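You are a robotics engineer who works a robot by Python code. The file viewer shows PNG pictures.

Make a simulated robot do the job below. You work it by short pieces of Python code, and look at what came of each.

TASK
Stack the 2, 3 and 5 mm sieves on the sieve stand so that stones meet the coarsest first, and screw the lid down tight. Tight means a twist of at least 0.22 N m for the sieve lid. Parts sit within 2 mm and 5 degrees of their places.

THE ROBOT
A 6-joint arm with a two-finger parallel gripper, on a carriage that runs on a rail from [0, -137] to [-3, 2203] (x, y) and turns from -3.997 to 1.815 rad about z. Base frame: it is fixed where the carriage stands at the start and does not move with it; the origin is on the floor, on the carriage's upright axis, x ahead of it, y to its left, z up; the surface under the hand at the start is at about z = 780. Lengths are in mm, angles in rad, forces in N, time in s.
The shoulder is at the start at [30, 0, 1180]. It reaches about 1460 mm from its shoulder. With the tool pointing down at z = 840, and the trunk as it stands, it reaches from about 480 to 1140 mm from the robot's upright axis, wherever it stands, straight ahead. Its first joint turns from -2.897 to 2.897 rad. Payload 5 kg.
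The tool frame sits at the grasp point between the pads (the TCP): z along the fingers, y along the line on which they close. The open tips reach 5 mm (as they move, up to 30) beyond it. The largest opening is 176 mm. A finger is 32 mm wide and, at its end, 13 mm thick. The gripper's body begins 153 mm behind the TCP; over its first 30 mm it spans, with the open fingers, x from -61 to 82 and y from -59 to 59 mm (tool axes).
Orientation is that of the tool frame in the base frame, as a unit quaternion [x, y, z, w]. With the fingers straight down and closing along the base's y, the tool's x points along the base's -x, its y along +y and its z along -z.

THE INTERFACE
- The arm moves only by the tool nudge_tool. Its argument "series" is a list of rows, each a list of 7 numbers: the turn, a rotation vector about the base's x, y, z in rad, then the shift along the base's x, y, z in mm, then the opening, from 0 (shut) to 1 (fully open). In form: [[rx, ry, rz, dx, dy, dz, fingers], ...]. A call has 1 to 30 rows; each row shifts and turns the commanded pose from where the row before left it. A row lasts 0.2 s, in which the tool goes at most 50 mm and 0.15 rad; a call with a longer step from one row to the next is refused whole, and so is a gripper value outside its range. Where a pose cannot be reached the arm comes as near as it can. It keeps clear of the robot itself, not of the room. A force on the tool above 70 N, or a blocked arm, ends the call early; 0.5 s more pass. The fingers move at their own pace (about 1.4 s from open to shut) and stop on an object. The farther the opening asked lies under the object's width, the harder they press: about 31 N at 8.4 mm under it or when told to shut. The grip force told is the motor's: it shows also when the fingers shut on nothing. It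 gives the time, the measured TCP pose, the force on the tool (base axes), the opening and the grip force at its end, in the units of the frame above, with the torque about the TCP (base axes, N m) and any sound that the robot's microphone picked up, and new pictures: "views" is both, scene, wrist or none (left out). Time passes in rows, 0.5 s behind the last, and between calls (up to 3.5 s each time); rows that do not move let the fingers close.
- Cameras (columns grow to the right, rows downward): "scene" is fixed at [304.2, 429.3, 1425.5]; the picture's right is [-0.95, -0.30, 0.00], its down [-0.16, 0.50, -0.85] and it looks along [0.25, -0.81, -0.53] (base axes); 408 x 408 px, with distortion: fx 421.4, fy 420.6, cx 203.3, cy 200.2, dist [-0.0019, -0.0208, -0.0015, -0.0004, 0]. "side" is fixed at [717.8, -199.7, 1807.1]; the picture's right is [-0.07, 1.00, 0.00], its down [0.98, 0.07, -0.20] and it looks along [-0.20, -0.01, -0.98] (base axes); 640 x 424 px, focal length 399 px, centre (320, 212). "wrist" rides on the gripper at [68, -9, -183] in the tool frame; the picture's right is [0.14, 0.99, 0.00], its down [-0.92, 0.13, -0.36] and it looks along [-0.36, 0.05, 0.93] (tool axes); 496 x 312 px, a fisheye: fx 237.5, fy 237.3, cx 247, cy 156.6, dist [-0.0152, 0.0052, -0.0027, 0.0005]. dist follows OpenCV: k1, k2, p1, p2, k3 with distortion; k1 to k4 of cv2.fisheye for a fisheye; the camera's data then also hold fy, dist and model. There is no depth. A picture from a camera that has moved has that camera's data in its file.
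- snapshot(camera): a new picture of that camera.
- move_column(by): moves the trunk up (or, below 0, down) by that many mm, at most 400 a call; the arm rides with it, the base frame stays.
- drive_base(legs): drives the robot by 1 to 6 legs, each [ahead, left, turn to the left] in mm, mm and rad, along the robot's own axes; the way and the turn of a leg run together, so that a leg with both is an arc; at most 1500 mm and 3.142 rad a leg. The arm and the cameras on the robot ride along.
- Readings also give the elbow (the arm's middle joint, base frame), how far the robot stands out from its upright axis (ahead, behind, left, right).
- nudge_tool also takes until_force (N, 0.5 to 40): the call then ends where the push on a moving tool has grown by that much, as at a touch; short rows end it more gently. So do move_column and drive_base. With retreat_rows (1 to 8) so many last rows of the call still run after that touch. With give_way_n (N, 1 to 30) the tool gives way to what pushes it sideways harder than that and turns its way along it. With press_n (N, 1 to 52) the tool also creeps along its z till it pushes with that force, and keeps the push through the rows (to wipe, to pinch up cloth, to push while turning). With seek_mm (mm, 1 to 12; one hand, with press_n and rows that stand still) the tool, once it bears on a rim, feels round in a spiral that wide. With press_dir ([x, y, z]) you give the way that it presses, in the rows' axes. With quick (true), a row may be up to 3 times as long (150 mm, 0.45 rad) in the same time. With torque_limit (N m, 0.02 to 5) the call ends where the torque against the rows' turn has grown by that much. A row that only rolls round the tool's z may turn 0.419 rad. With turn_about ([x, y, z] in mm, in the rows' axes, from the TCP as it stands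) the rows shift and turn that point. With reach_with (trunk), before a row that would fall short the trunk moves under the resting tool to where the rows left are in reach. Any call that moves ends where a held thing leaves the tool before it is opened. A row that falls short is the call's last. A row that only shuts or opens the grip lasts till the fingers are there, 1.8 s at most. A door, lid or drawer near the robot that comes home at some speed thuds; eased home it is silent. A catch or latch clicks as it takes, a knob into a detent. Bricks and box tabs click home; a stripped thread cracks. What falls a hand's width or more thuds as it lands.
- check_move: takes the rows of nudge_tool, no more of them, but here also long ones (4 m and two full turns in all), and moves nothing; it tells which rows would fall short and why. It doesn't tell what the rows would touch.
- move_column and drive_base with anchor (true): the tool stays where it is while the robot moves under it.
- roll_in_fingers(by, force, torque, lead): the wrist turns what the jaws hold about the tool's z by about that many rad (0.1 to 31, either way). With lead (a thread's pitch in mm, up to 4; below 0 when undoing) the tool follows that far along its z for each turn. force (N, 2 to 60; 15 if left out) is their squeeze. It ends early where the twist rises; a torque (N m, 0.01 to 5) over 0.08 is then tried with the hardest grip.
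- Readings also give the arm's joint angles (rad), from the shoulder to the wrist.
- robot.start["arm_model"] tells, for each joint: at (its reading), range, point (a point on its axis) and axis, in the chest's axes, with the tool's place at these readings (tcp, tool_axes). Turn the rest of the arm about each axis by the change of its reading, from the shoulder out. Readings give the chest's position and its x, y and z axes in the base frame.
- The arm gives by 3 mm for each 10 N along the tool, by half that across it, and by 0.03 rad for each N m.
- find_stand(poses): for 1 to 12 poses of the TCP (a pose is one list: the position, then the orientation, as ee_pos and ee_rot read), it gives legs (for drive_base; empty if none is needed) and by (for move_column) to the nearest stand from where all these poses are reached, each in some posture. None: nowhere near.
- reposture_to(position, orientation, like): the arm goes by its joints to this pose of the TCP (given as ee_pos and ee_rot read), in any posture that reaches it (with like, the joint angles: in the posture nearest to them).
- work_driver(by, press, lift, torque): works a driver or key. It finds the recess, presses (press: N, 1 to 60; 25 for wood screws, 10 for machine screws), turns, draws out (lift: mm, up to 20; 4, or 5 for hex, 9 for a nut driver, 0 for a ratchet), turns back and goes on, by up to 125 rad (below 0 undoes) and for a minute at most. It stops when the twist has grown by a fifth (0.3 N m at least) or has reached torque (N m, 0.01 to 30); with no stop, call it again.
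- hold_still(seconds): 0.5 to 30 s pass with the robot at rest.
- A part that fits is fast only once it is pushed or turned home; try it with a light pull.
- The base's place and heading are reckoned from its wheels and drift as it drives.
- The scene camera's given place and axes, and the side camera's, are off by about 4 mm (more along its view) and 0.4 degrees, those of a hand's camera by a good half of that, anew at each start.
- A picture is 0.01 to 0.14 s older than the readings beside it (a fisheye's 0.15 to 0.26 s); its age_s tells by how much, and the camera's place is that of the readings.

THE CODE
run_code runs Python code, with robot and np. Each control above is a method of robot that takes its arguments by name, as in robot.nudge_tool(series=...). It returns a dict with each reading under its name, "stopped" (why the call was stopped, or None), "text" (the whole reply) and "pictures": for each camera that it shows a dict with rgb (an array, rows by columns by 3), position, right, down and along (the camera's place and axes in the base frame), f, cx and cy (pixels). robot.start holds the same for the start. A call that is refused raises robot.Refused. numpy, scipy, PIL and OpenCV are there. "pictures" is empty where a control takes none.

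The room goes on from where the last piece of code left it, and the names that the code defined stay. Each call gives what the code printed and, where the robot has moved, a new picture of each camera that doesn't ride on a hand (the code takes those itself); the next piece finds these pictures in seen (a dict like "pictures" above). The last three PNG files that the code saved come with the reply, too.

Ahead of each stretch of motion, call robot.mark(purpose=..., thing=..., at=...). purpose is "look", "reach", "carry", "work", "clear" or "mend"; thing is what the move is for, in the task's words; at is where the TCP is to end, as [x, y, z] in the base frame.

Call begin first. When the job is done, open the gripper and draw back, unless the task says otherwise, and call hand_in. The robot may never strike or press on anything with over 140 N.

Request:
begin()

```text
The code runs in /workdir/runs/start0.
clock: 0.0
ee_pos: [644.0, -398.1, 1119.3]
ee_rot: [0.0, 1.0, 0.0, 0.0]
force: [0.3, 0.2, 0.2]
moment: [-0.02, -0.01, -0.02]
opening: 176.0
grasp_force: 0.1
joint angles: [0.576, 0.496, 0.0, 1.798, 0.0, 0.848, -0.576]
elbow: [321.8, -190.1, 1729.7]
trunk travel left (down, up): [-147.0, 203.0]
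robot x, y, heading: [0.3, 1.9, 0.003]
stands out: [715.0, 247.0, 2433.0, 518.0]
chest position: [-0.2, -0.2, 1179.9]
chest axes: [[1.0, 0.0, 0.0], [0.0, 1.0, 0.0], [0.0, 0.0, 1.0]]
at 0 s; pictures: scene, side
```

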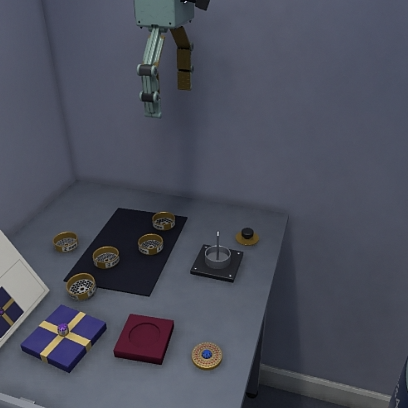

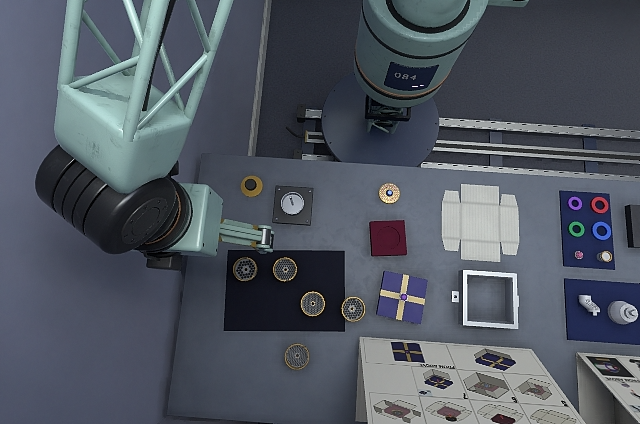

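```python
import cv2, json
from PIL import Image
print(robot.start.keys())
for k,v in robot.start.items():
    if k not in('pictures',): print(k, v)
def up(rgb,box,s,name):
    x0,y0,x1,y1=box
    im=cv2.resize(rgb[y0:y1,x0:x1],None,fx=s,fy=s,interpolation=cv2.INTER_CUBIC)
    Image.fromarray(im).save(name)
P=robot.start['pictures']
for k in P: print(k,{a:b for a,b in P[k].items() if a!='rgb'})
up(P['scene']['rgb'],(40,190,280,320),5,'a.png')
up(P['side']['rgb'],(210,160,390,385),5,'b.png')
w=robot.snapshot(camera='wrist')
print(w.keys())
W=w['pictures']['wrist'];print({a:b for a,b in W.items() if a!='rgb'})
up(W['rgb'],(0,0,496,312),2.5,'c.png')
```

```text
dict_keys(['stopped', 'text', 'clock', 'ee_pos', 'ee_rot', 'force', 'moment', 'opening', 'grasp_force', 'joint angles', 'elbow', 'trunk travel left (down, up)', 'robot x, y, heading', 'stands out', 'chest position', 'chest axes', 'pictures', 'arm_model'])
stopped None
text clock: 0.0
ee_pos: [644.0, -398.1, 1119.3]
ee_rot: [0.0, 1.0, 0.0, 0.0]
force: [0.3, 0.2, 0.2]
moment: [-0.02, -0.01, -0.02]
opening: 176.0
grasp_force: 0.1
joint angles: [0.576, 0.496, 0.0, 1.798, 0.0, 0.848, -0.576]
elbow: [321.8, -190.1, 1729.7]
trunk travel left (down, up): [-147.0, 203.0]
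robot x, y, heading: [0.3, 1.9, 0.003]
stands out: [715.0, 247.0, 2433.0, 518.0]
chest position: [-0.2, -0.2, 1179.9]
chest axes: [[1.0, 0.0, 0.0], [0.0, 1.0, 0.0], [0.0, 0.0, 1.0]]
clock 0.0
ee_pos [644.0, -398.1, 1119.3]
ee_rot [0.0, 1.0, 0.0, 0.0]
force [0.3, 0.2, 0.2]
moment [-0.02, -0.01, -0.02]
opening 176.0
grasp_force 0.1
joint angles [0.576, 0.496, 0.0, 1.798, 0.0, 0.848, -0.576]
elbow [321.8, -190.1, 1729.7]
trunk travel left (down, up) [-147.0, 203.0]
robot x, y, heading [0.3, 1.9, 0.003]
stands out [715.0, 247.0, 2433.0, 518.0]
chest position [-0.2, -0.2, 1179.9]
chest axes [[1.0, 0.0, 0.0], [0.0, 1.0, 0.0], [0.0, 0.0, 1.0]]
arm_model {'at': [0.57596, 0.49567, 0.0, 1.79734, 0.0, 0.84858, -0.57613], 'range': [[-2.86234, 2.86234], [-1.46608, 2.05949], [0.0, 0.0], [0.03491, 2.56563], [-2.86234, 2.86234], [-2.00713, 2.00713], [-3.00197, 3.00197]], 'point': [[30.0, 0.0, -178.0], [30.0, 0.0, 0.0], [107.7, -50.5, 171.4], [322.3, -189.9, 550.0], [442.0, -267.6, 484.3], [643.3, -398.3, 272.8], [643.3, -398.3, 202.8]], 'axis': [[0.0, 0.0, -1.0], [0.5447, 0.8386, 0.0], [0.0, 0.0, 0.0], [0.5447, 0.8386, 0.0], [0.6293, -0.4087, -0.661], [0.5446, 0.8387, 0.0], [0.0, -0.0001, -1.0]], 'slides': [False, False, False, False, False, False, False], 'tcp': [643.3, -398.3, -60.2], 'tool_axes': [[-1.0, -0.0001, 0.0], [-0.0001, 1.0, -0.0001], [0.0, -0.0001, -1.0]]}
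scene {'position': array([ 304.2,  429.3, 1425.5]), 'right': array([-0.9538, -0.3004,  0.    ]), 'down': array([-0.1589,  0.5046, -0.8486]), 'along': array([ 0.2549, -0.8094, -0.5291]), 'f': 421.4, 'cx': 203.3, 'cy': 200.2, 'fy': 420.6, 'dist': array([-0.0019, -0.0208, -0.0015, -0.0004,  0.    ]), 'model': 'radial', 'age_s': 0.128}
wrist {'position': array([ 576.6, -408.4, 1302.7]), 'right': array([-1.388e-01,  9.903e-01, -4.000e-04]), 'down': array([0.9228, 0.1294, 0.3629]), 'along': array([ 0.3594,  0.05  , -0.9318]), 'f': 237.5, 'cx': 247.0, 'cy': 156.6, 'fy': 237.3, 'dist': array([-0.0152,  0.0052, -0.0027,  0.0005]), 'model': 'fisheye', 'age_s': 0.159}
side {'position': array([ 717.8, -199.7, 1807.1]), 'right': array([-0.0686,  0.9976,  0.    ]), 'down': array([ 0.9782,  0.0673, -0.1964]), 'along': array([-0.1959, -0.0135, -0.9805]), 'f': 398.9, 'cx': 320.0, 'cy': 212.0, 'age_s': 0.129}
dict_keys(['stopped', 'text', 'taken', 'pictures'])
{'position': array([ 576.6, -408.4, 1302.7]), 'right': array([-1.388e-01,  9.903e-01, -4.000e-04]), 'down': array([0.9228, 0.1294, 0.3629]), 'along': array([ 0.3594,  0.05  , -0.9318]), 'f': 237.5, 'cx': 247.0, 'cy': 156.6, 'fy': 237.3, 'dist': array([-0.0152,  0.0052, -0.0027,  0.0005]), 'model': 'fisheye', 'age_s': 0.159}
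at 0 s; pictures: a.png, b.png, c.png
```

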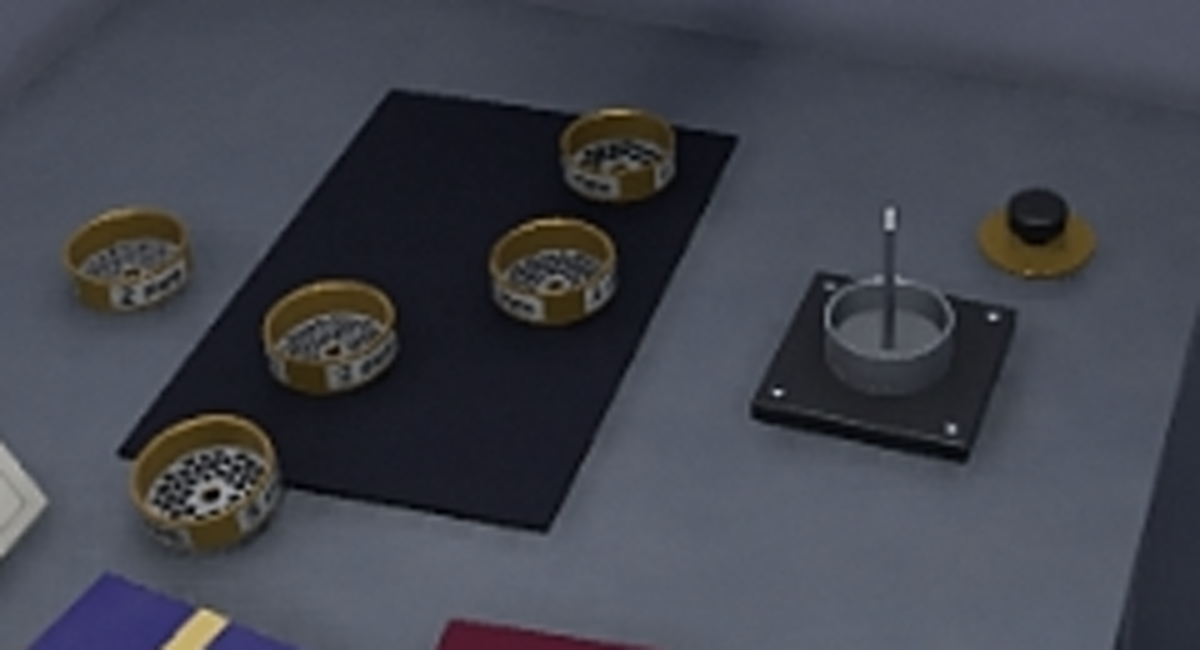

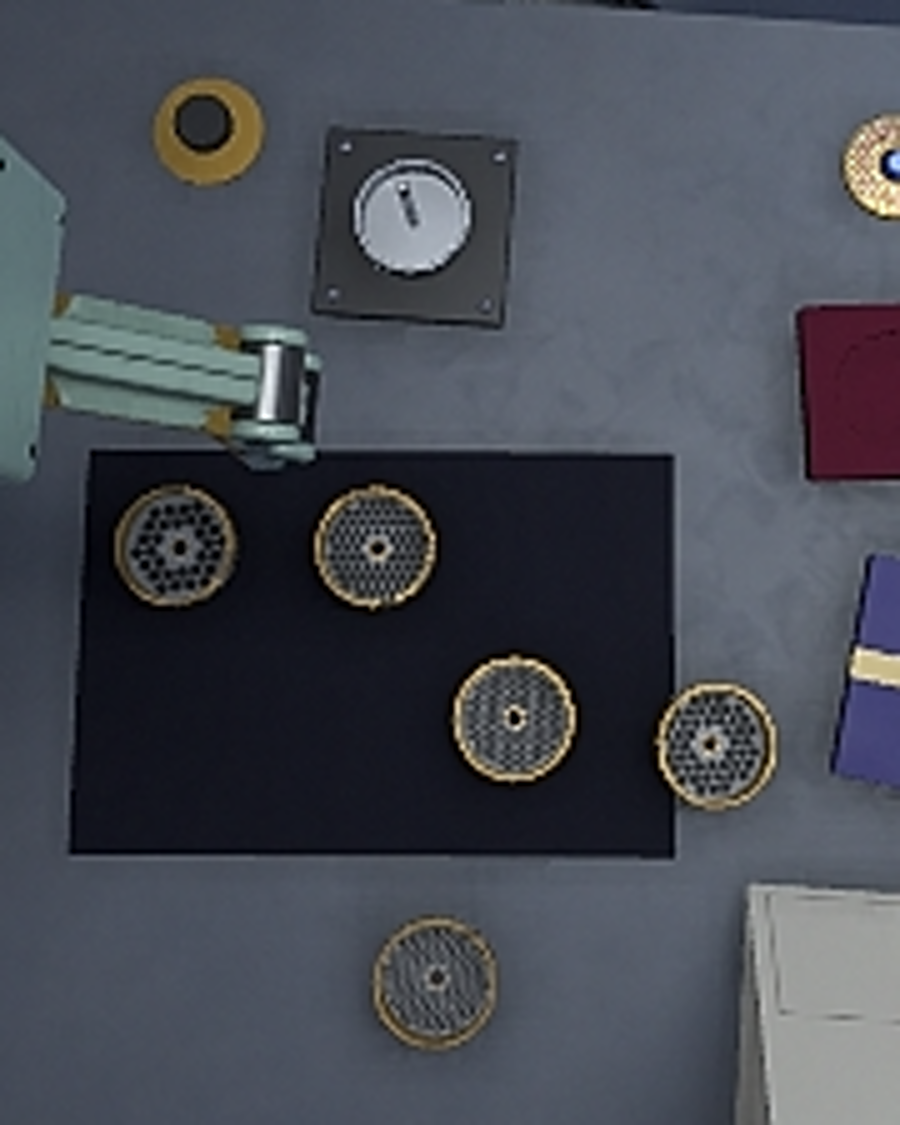

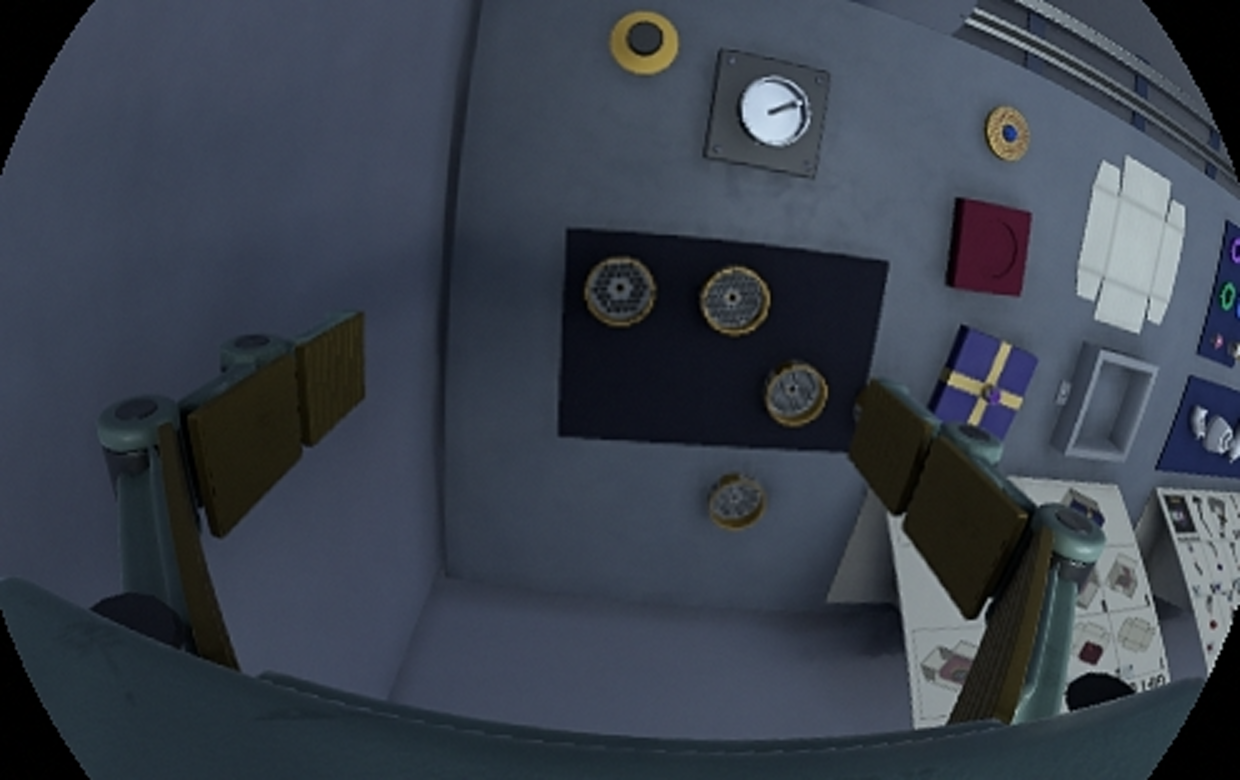

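```python
def avg(cam,n=8):
    L=[];
    for i in range(n):
        p=robot.snapshot(camera=cam)['pictures'][cam]; L.append(p['rgb'].astype(float))
    q=dict(p); q['f32']=np.mean(L,0); q['rgb']=np.clip(q['f32']+.5,0,255).astype(np.uint8); return q
S0=avg('scene',12); T0=avg('side',12); W0=avg('wrist',12)
def crop(p,c,r,s,gain=1.0):
    rgb=p['f32'] if 'f32' in p else p['rgb'].astype(float)
    M=np.array([[s,0,-(c[0]-r)*s],[0,s,-(c[1]-r)*s]],float)
    im=cv2.warpAffine(rgb.astype(np.float32),M,(int(2*r*s),int(2*r*s)),flags=cv2.INTER_LANCZOS4)
    return np.clip(im*gain,0,255).astype(np.uint8)
def save(im,n): Image.fromarray(im).save(n)
sc={'A':(164,221),'B':(150,244),'C':(106,257),'D':(81,286),'E':(66,241),'st':(218,252)}
ims=[crop(S0,c,19,12,1.7) for c in sc.values()]
save(np.vstack([np.hstack(ims[:3]),np.hstack(ims[3:])]),'a.png')
tc={'A':(245,269),'B':(285,269),'C':(313,303),'D':(353,309),'E':(297,356),'st':(292,203)}
ims=[crop(T0,c,16,14,1.3) for c in tc.values()]
save(np.vstack([np.hstack(ims[:3]),np.hstack(ims[3:])]),'b.png')
up(T0['rgb'],(340,320,640,424),5,'c.png')
```

```text
at 0 s; pictures: a.png, b.png, c.png
```

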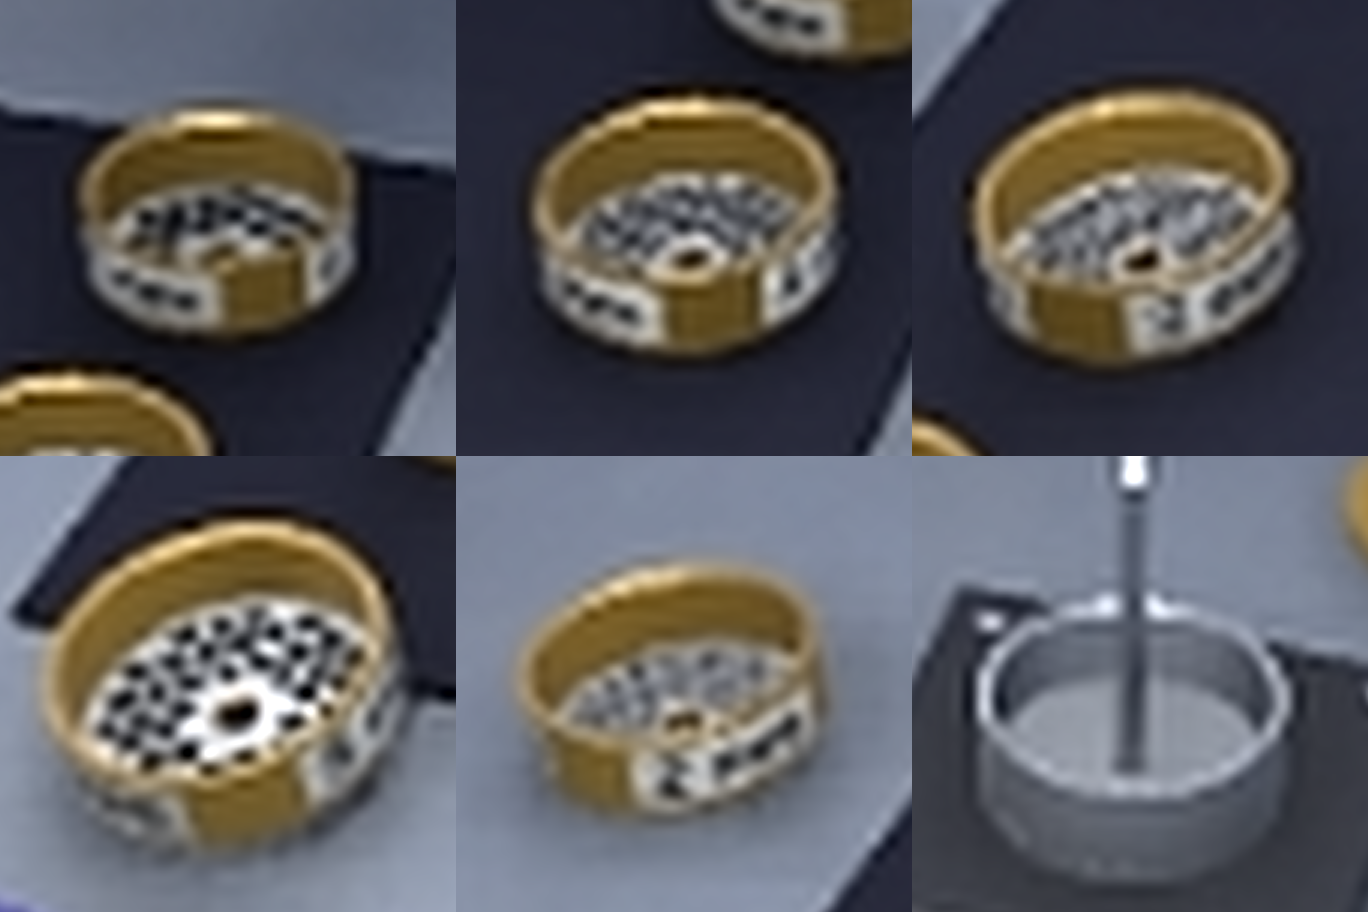

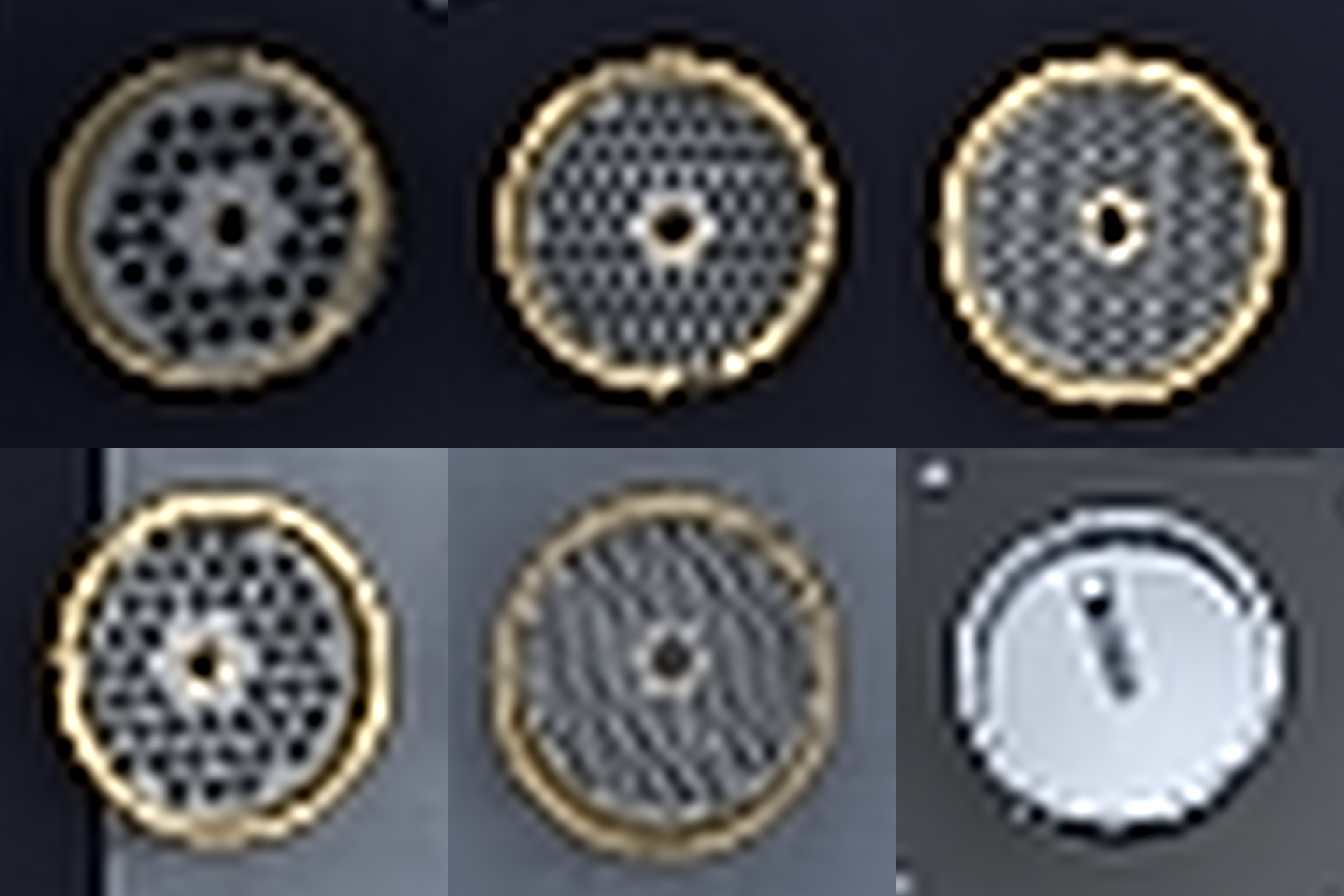

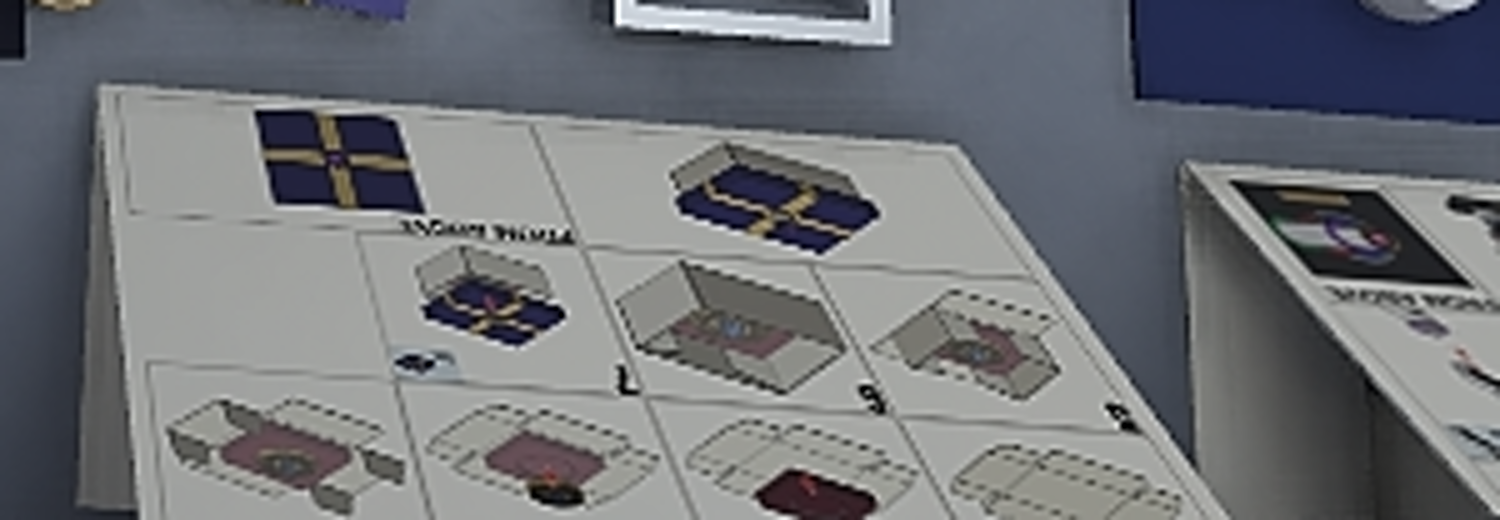

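```python
from scipy.spatial.transform import Rotation as Rot
from scipy.optimize import least_squares
def camR(p):
    R=np.array([p['right'],p['down'],p['along']],float); u,s,vt=np.linalg.svd(R); return u@vt
def proj(p,X):
    X=np.atleast_2d(np.array(X,float)); Y=(X-p['position'])@camR(p).T
    x=Y[:,0]/Y[:,2]; y=Y[:,1]/Y[:,2]; m=p.get('model'); fy=p.get('fy',p['f'])
    if m=='fisheye':
        rr=np.hypot(Y[:,0],Y[:,1])+1e-12; th=np.arctan2(rr,Y[:,2]); k=p['dist']
        td=th*(1+k[0]*th**2+k[1]*th**4+k[2]*th**6+k[3]*th**8); x=Y[:,0]/rr*td; y=Y[:,1]/rr*td
    elif m=='radial':
        k1,k2,p1,p2,k3=p['dist']; r2=x*x+y*y; c=1+k1*r2+k2*r2**2+k3*r2**3
        x,y=x*c+2*p1*x*y+p2*(r2+2*x*x), y*c+p1*(r2+2*y*y)+2*p2*x*y
    return np.stack([p['f']*x+p['cx'],fy*y+p['cy']],1)
def ray(p,uv):
    fy=p.get('fy',p['f']); K=np.array([[p['f'],0,p['cx']],[0,fy,p['cy']],[0,0,1.]]); a=np.array(uv,float).reshape(-1,1,2); m=p.get('model')
    if m=='fisheye': n=cv2.fisheye.undistortPoints(a,K,np.array(p['dist'],float))
    elif m=='radial': n=cv2.undistortPoints(a,K,np.array(p['dist'],float))
    else: n=cv2.undistortPoints(a,K,None)
    n=n.reshape(-1,2); d=np.c_[n,np.ones(len(n))]@camR(p); d/=np.linalg.norm(d,axis=1)[:,None]
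    return d if len(d)>1 else d[0]
def onz(p,uv,z):
    d=np.atleast_2d(ray(p,uv)); o=np.array(p['position']); X=o+d*((z-o[2])/d[:,2])[:,None]; return X if len(X)>1 else X[0]
def tri(obs):
    A=np.zeros((3,3));b=np.zeros(3)
    for p,uv in obs:
        d=ray(p,uv);M=np.eye(3)-np.outer(d,d);A+=M;b+=M@p['position']
    X=np.linalg.solve(A,b); return X,[np.round(proj(p,X)[0]-uv,2) for p,uv in obs]
np.set_printoptions(precision=2,suppress=True,linewidth=160)
def S_(k,x,y): c=sc[k]; return np.array([c[0]-19+(x%456)/12,c[1]-19+(y%456)/12])
def T_(k,x,y): c=tc[k]; return np.array([c[0]-16+(x%448)/14,c[1]-16+(y%448)/14])
print('hole B',tri([(S0,S_('B',690,259)),(T0,T_('B',672,227))]))
print('hole C',tri([(S0,S_('C',1140,261)),(T0,T_('C',1111,224))]))
print('hole D',tri([(S0,S_('D',237,714)),(T0,T_('D',204,663))]))
print('hole E',tri([(S0,S_('E',683,721)),(T0,T_('E',670,657))]))
print('rim B',tri([(S0,S_('B',685,192)),(T0,T_('B',665,222))]))
print('rim C',tri([(S0,S_('C',1133,193)),(T0,T_('C',1113,228))]))
print('rim D',tri([(S0,S_('D',218,657)),(T0,T_('D',224,668))]))
print('rim E',tri([(S0,S_('E',668,657)),(T0,T_('E',667,675))]))
print('rod foot',tri([(S0,S_('st',1129,768)),(T0,T_('st',1124,686))]))
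print('pan rim',tri([(S0,S_('st',1133,698)),(T0,T_('st',1119,666))]))
print('rod top',tri([(S0,np.array([40+890/5-.4,190+208/5-.4])),(T0,T_('st',1092,585))]))
ims=[crop(S0,(218,252),30,12,1.7),crop(S0,(247,237),30,12,1.7)]
save(np.hstack(ims),'a.png')
ims=[crop(T0,(292,203),25,14,1.3),crop(T0,(252,186),25,14,1.3)]
save(np.hstack(ims),'b.png')
ims=[crop(W0,(308,45),30,12,1.3),crop(W0,(257,20),30,12,1.3)]
save(np.hstack(ims),'c.png')
```

```text
hole B (array([ 666.27, -292.32,  796.83]), [array([-0.89,  0.19]), array([-0.37, -0.78])])
hole C (array([ 744.48, -217.69,  796.09]), [array([-0.78,  0.13]), array([-0.35, -0.64])])
hole D (array([ 750.3 , -120.48,  793.16]), [array([-1.17,  0.18]), array([-0.52, -0.85])])
hole E (array([ 869.79, -246.31,  791.08]), [array([-0.68,  0.08]), array([-0.34, -0.59])])
rim B (array([ 666.19, -292.16,  813.75]), [array([-0.95,  0.2 ]), array([-0.4 , -0.84])])
rim C (array([ 744.14, -217.34,  813.07]), [array([-1.06,  0.17]), array([-0.48, -0.87])])
rim D (array([ 750.24, -118.3 ,  808.71]), [array([-1.27,  0.19]), array([-0.57, -0.93])])
rim E (array([ 870.06, -245.99,  807.52]), [array([-0.79,  0.08]), array([-0.39, -0.69])])
rod foot (array([ 499.25, -287.14,  804.21]), [array([-0.96,  0.27]), array([-0.33, -0.82])])
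pan rim (array([ 499.03, -287.  ,  821.29]), [array([-1.1 ,  0.31]), array([-0.38, -0.94])])
rod top (array([ 499.23, -287.13,  882.61]), [array([-0.89,  0.26]), array([-0.31, -0.79])])
at 0 s; pictures: a.png, b.png, c.png
```

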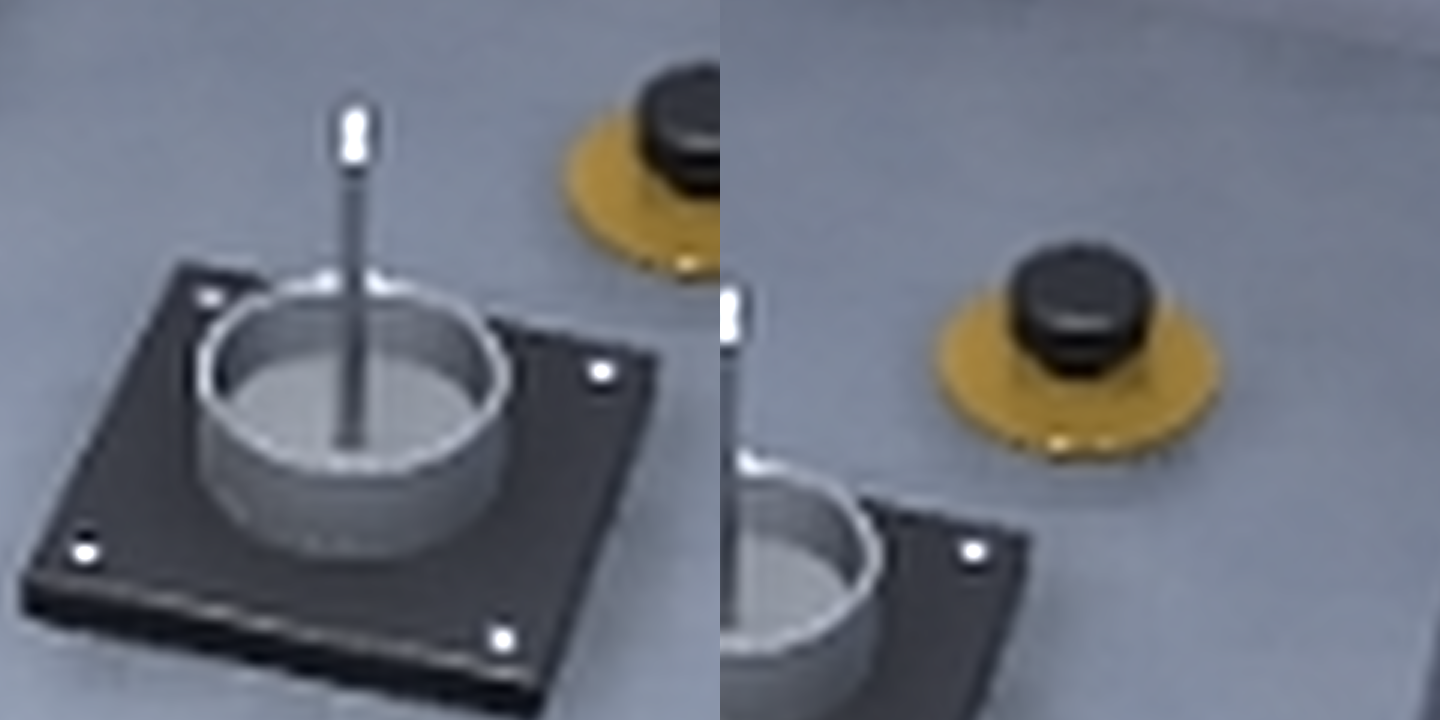

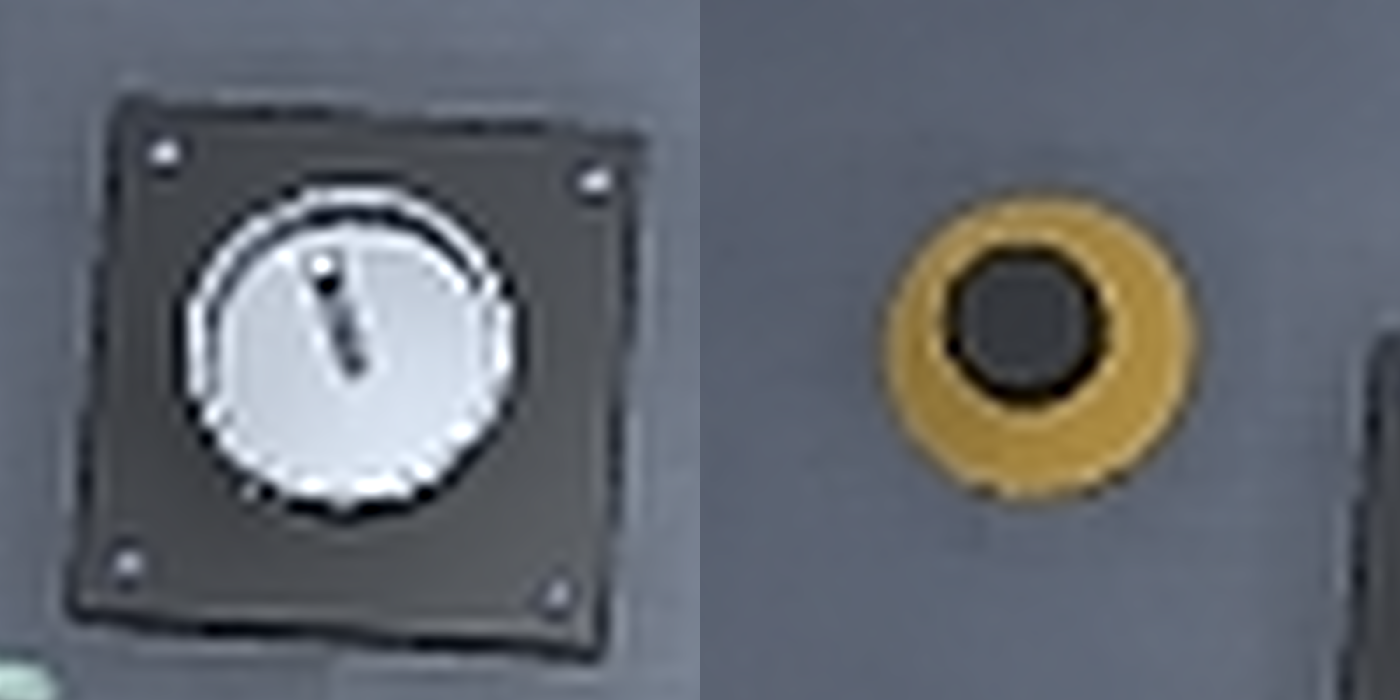

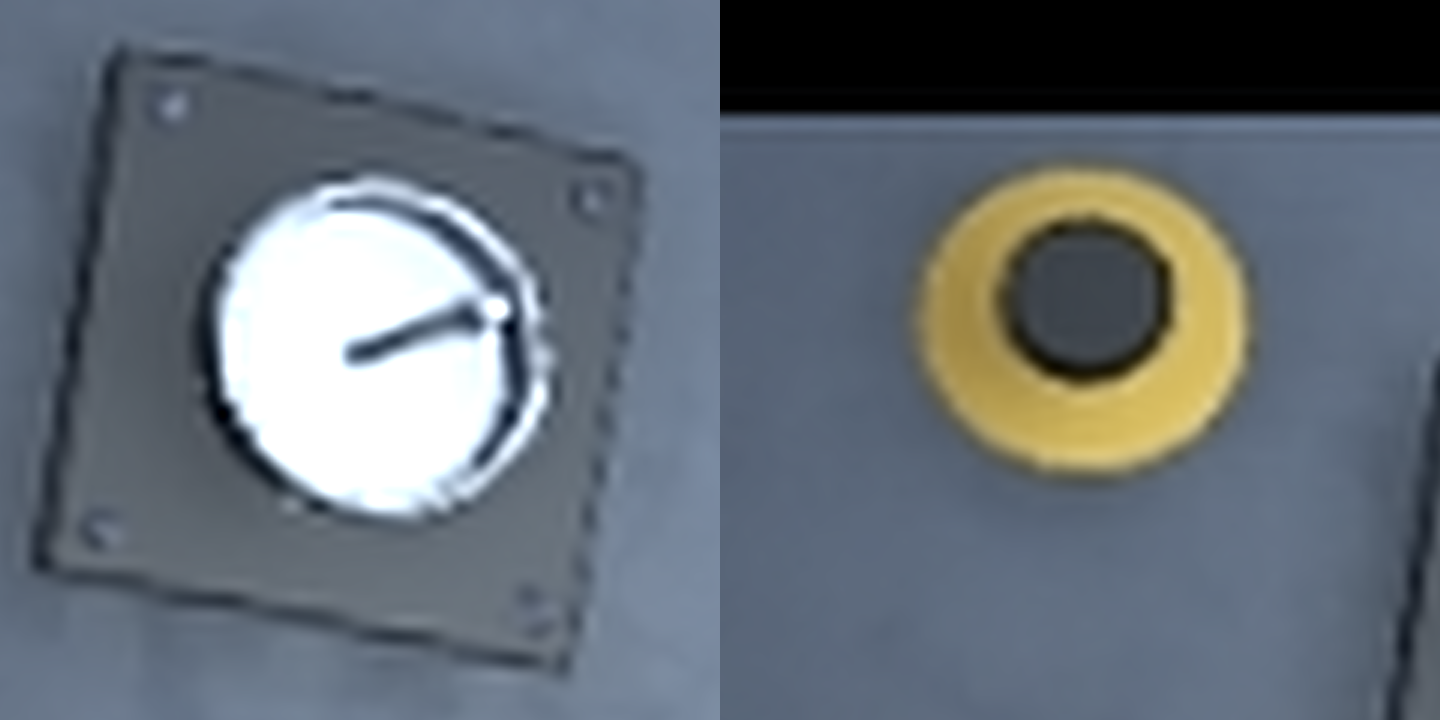

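```python
def cropg(p,c,r,s,gain=1.0,step=10,pts=None,gamma=1.0):
    im=crop(p,c,r,s,gain)
    if gamma!=1: im=(255*(im/255.)**gamma).astype(np.uint8)
    im=np.ascontiguousarray(im)
    x0,y0=c[0]-r,c[1]-r
    for u in range(int(np.ceil(x0/step))*step,int(x0+2*r),step):
        X=int((u-x0)*s); cv2.line(im,(X,0),(X,8),(255,255,0),1); cv2.putText(im,str(u),(X-12,22),0,0.4,(255,255,0),1)
    for v in range(int(np.ceil(y0/step))*step,int(y0+2*r),step):
        Y=int((v-y0)*s); cv2.line(im,(0,Y),(8,Y),(255,255,0),1); cv2.putText(im,str(v),(10,Y+4),0,0.4,(255,255,0),1)
    if pts is not None:
        for u,v in pts: cv2.circle(im,(int(round((u-x0)*s)),int(round((v-y0)*s))),1,(255,0,0),-1)
    return im
save(np.hstack([cropg(W0,(100,170),58,6,2.2),cropg(W0,(385,200),58,6,2.2)]),'a.png')
save(cropg(W0,(290,150),75,8,1.8),'b.png')
save(cropg(S0,(168,62),62,8,1.5),'c.png')
print(proj(W0,[[644+a,-398.1+b,1119.3-5] for a in(-16,16) for b in(-88,88)]))
```

```text
[[149.21 120.55]
 [347.87 147.43]
 [149.07 154.98]
 [338.51 179.3 ]]
at 0 s; pictures: a.png, b.png, c.png
```

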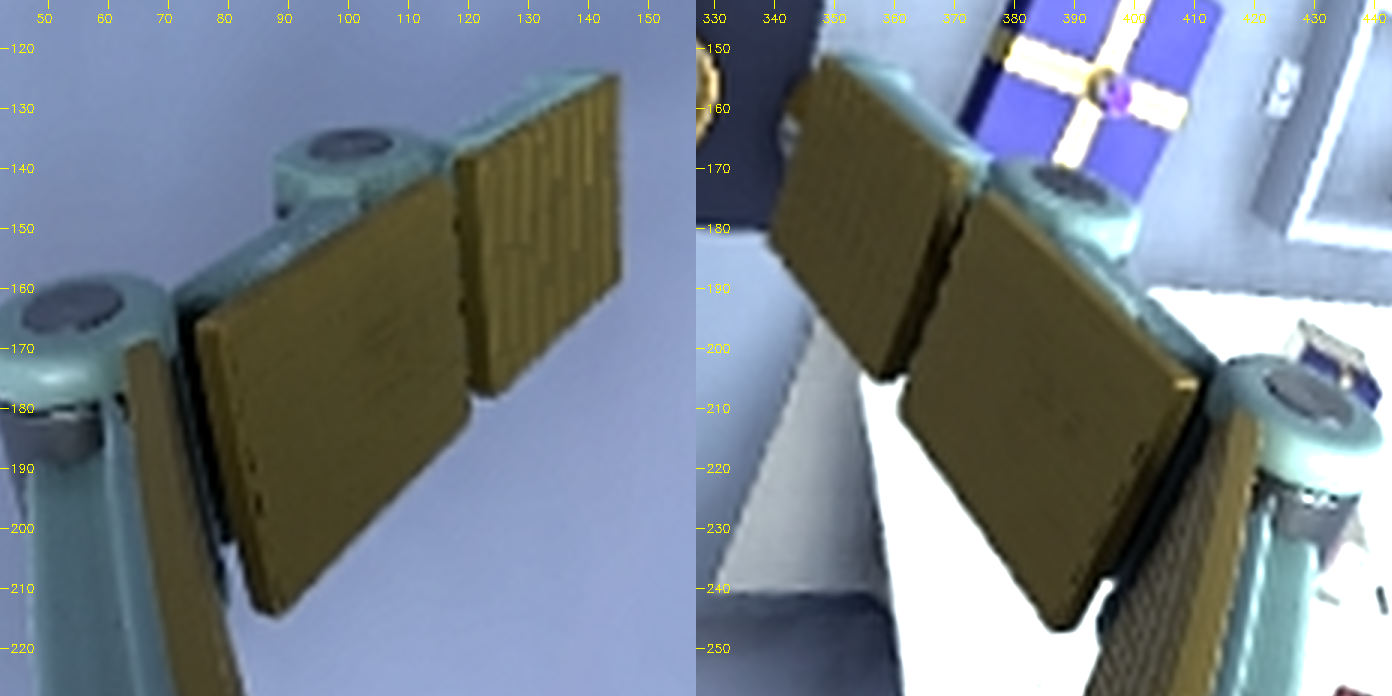

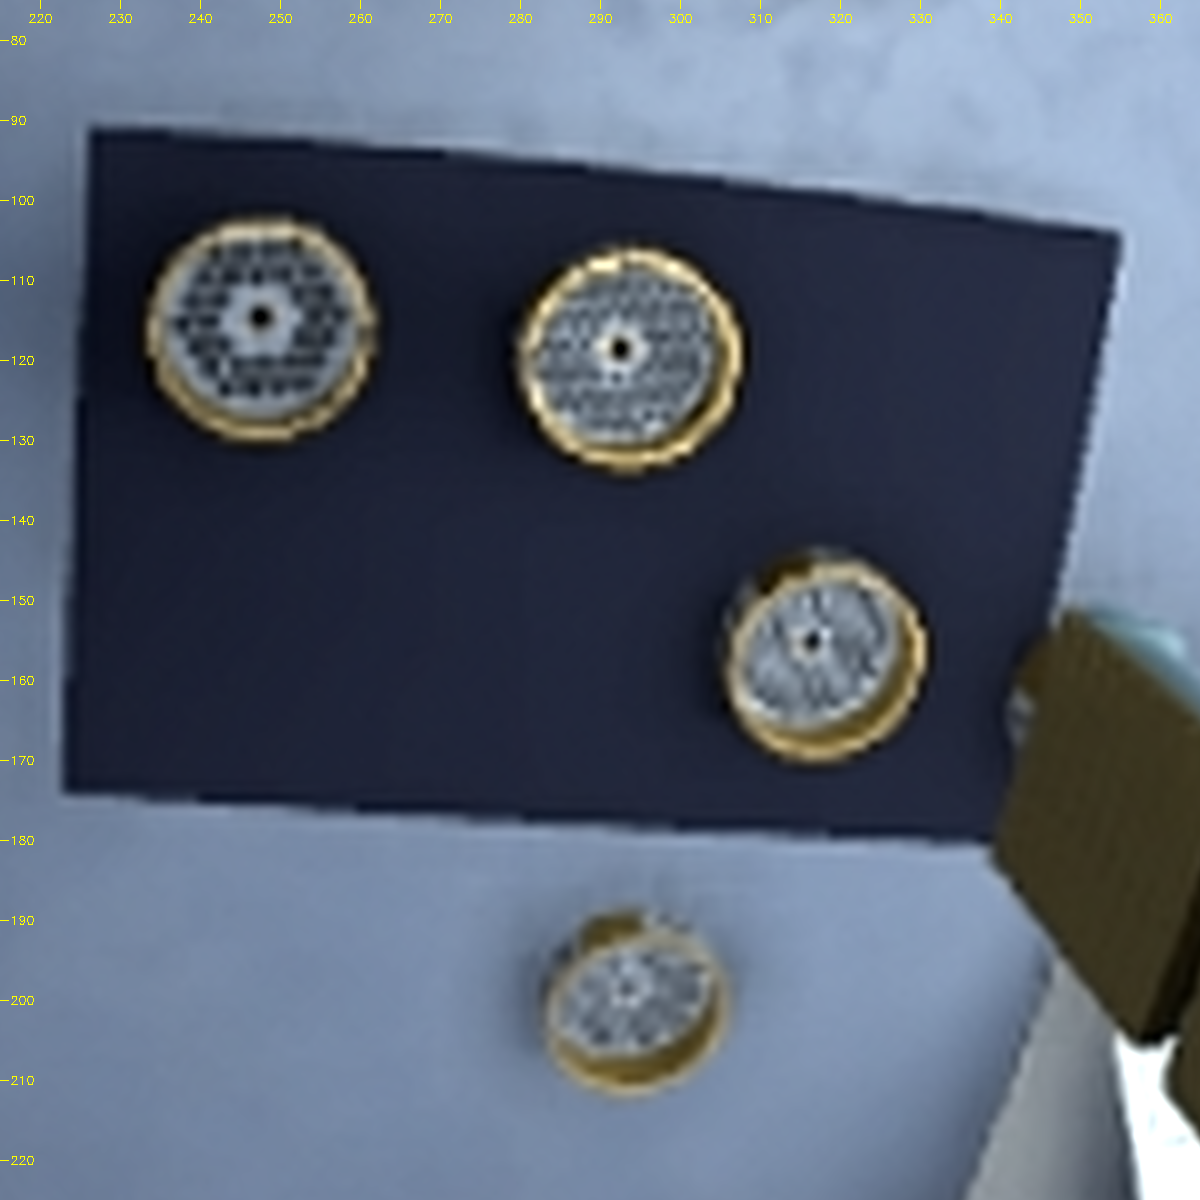

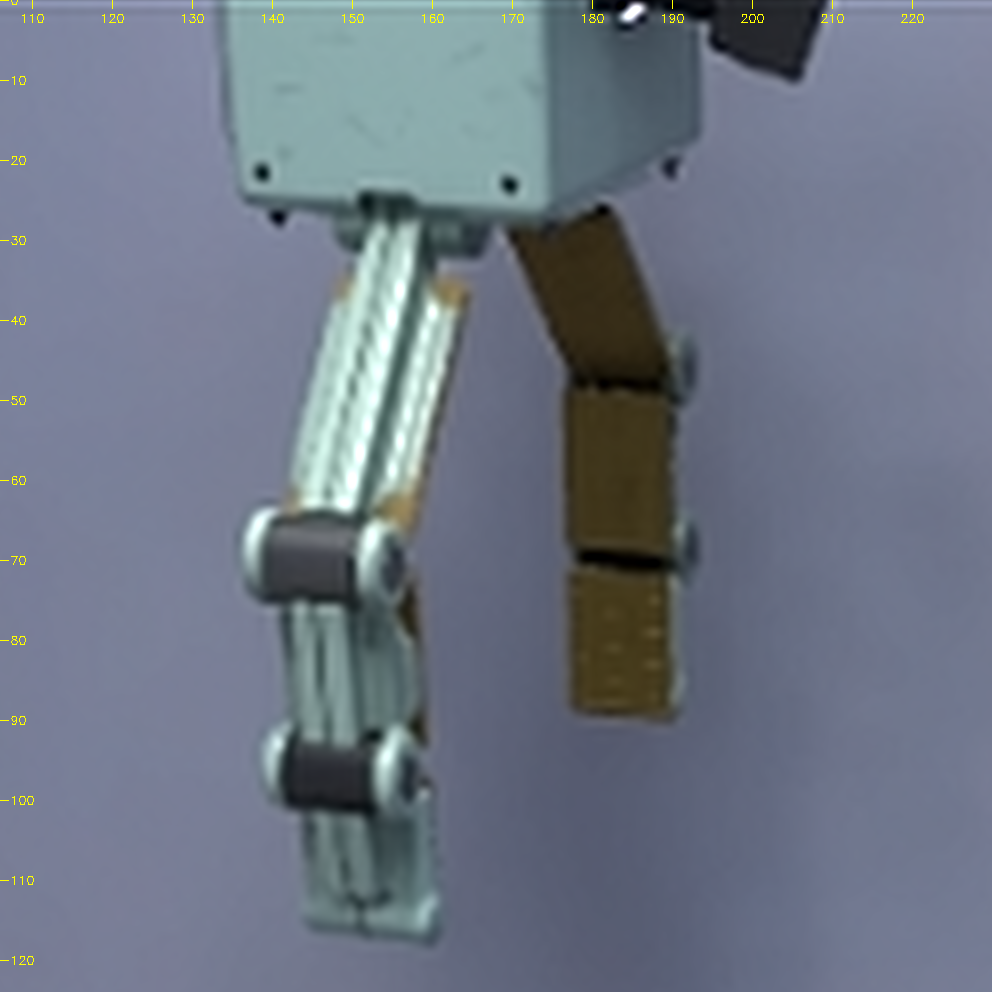

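```python
def pose_of(r): return np.array(r['ee_pos'],float), Rot.from_quat(r['ee_rot']).as_matrix()
p0,R0=pose_of(robot.start)
# nominal mount from the start picture
MT=R0.T@(W0['position']-p0); MR=camR(W0)@R0
print(MT,MR)
def adj(p,d):
    q=dict(p); R=camR(p); q['position']=np.array(p['position'])+R.T@d[:3]
    R2=Rot.from_rotvec(np.radians(d[3:])).as_matrix()@R; q['right'],q['down'],q['along']=R2; return q
def cc(c,r,s,x,y): return np.array([c[0]-r+x/s,c[1]-r+y/s])
save(np.vstack([np.hstack([cropg(S0,c,8,20,2,step=2) for c in [(118,208),(187,217),(149,296),(64,281)]]),
 np.hstack([cropg(T0,c,8,20,1.5,step=2) for c in [(224,330),(228,250),(344,251),(345,331)]])]),'a.png')
```

```text
[  67.4  -10.3 -183.4] [[ 0.14  0.99  0.  ]
 [-0.92  0.13 -0.36]
 [-0.36  0.05  0.93]]
at 0 s; pictures: a.png
```

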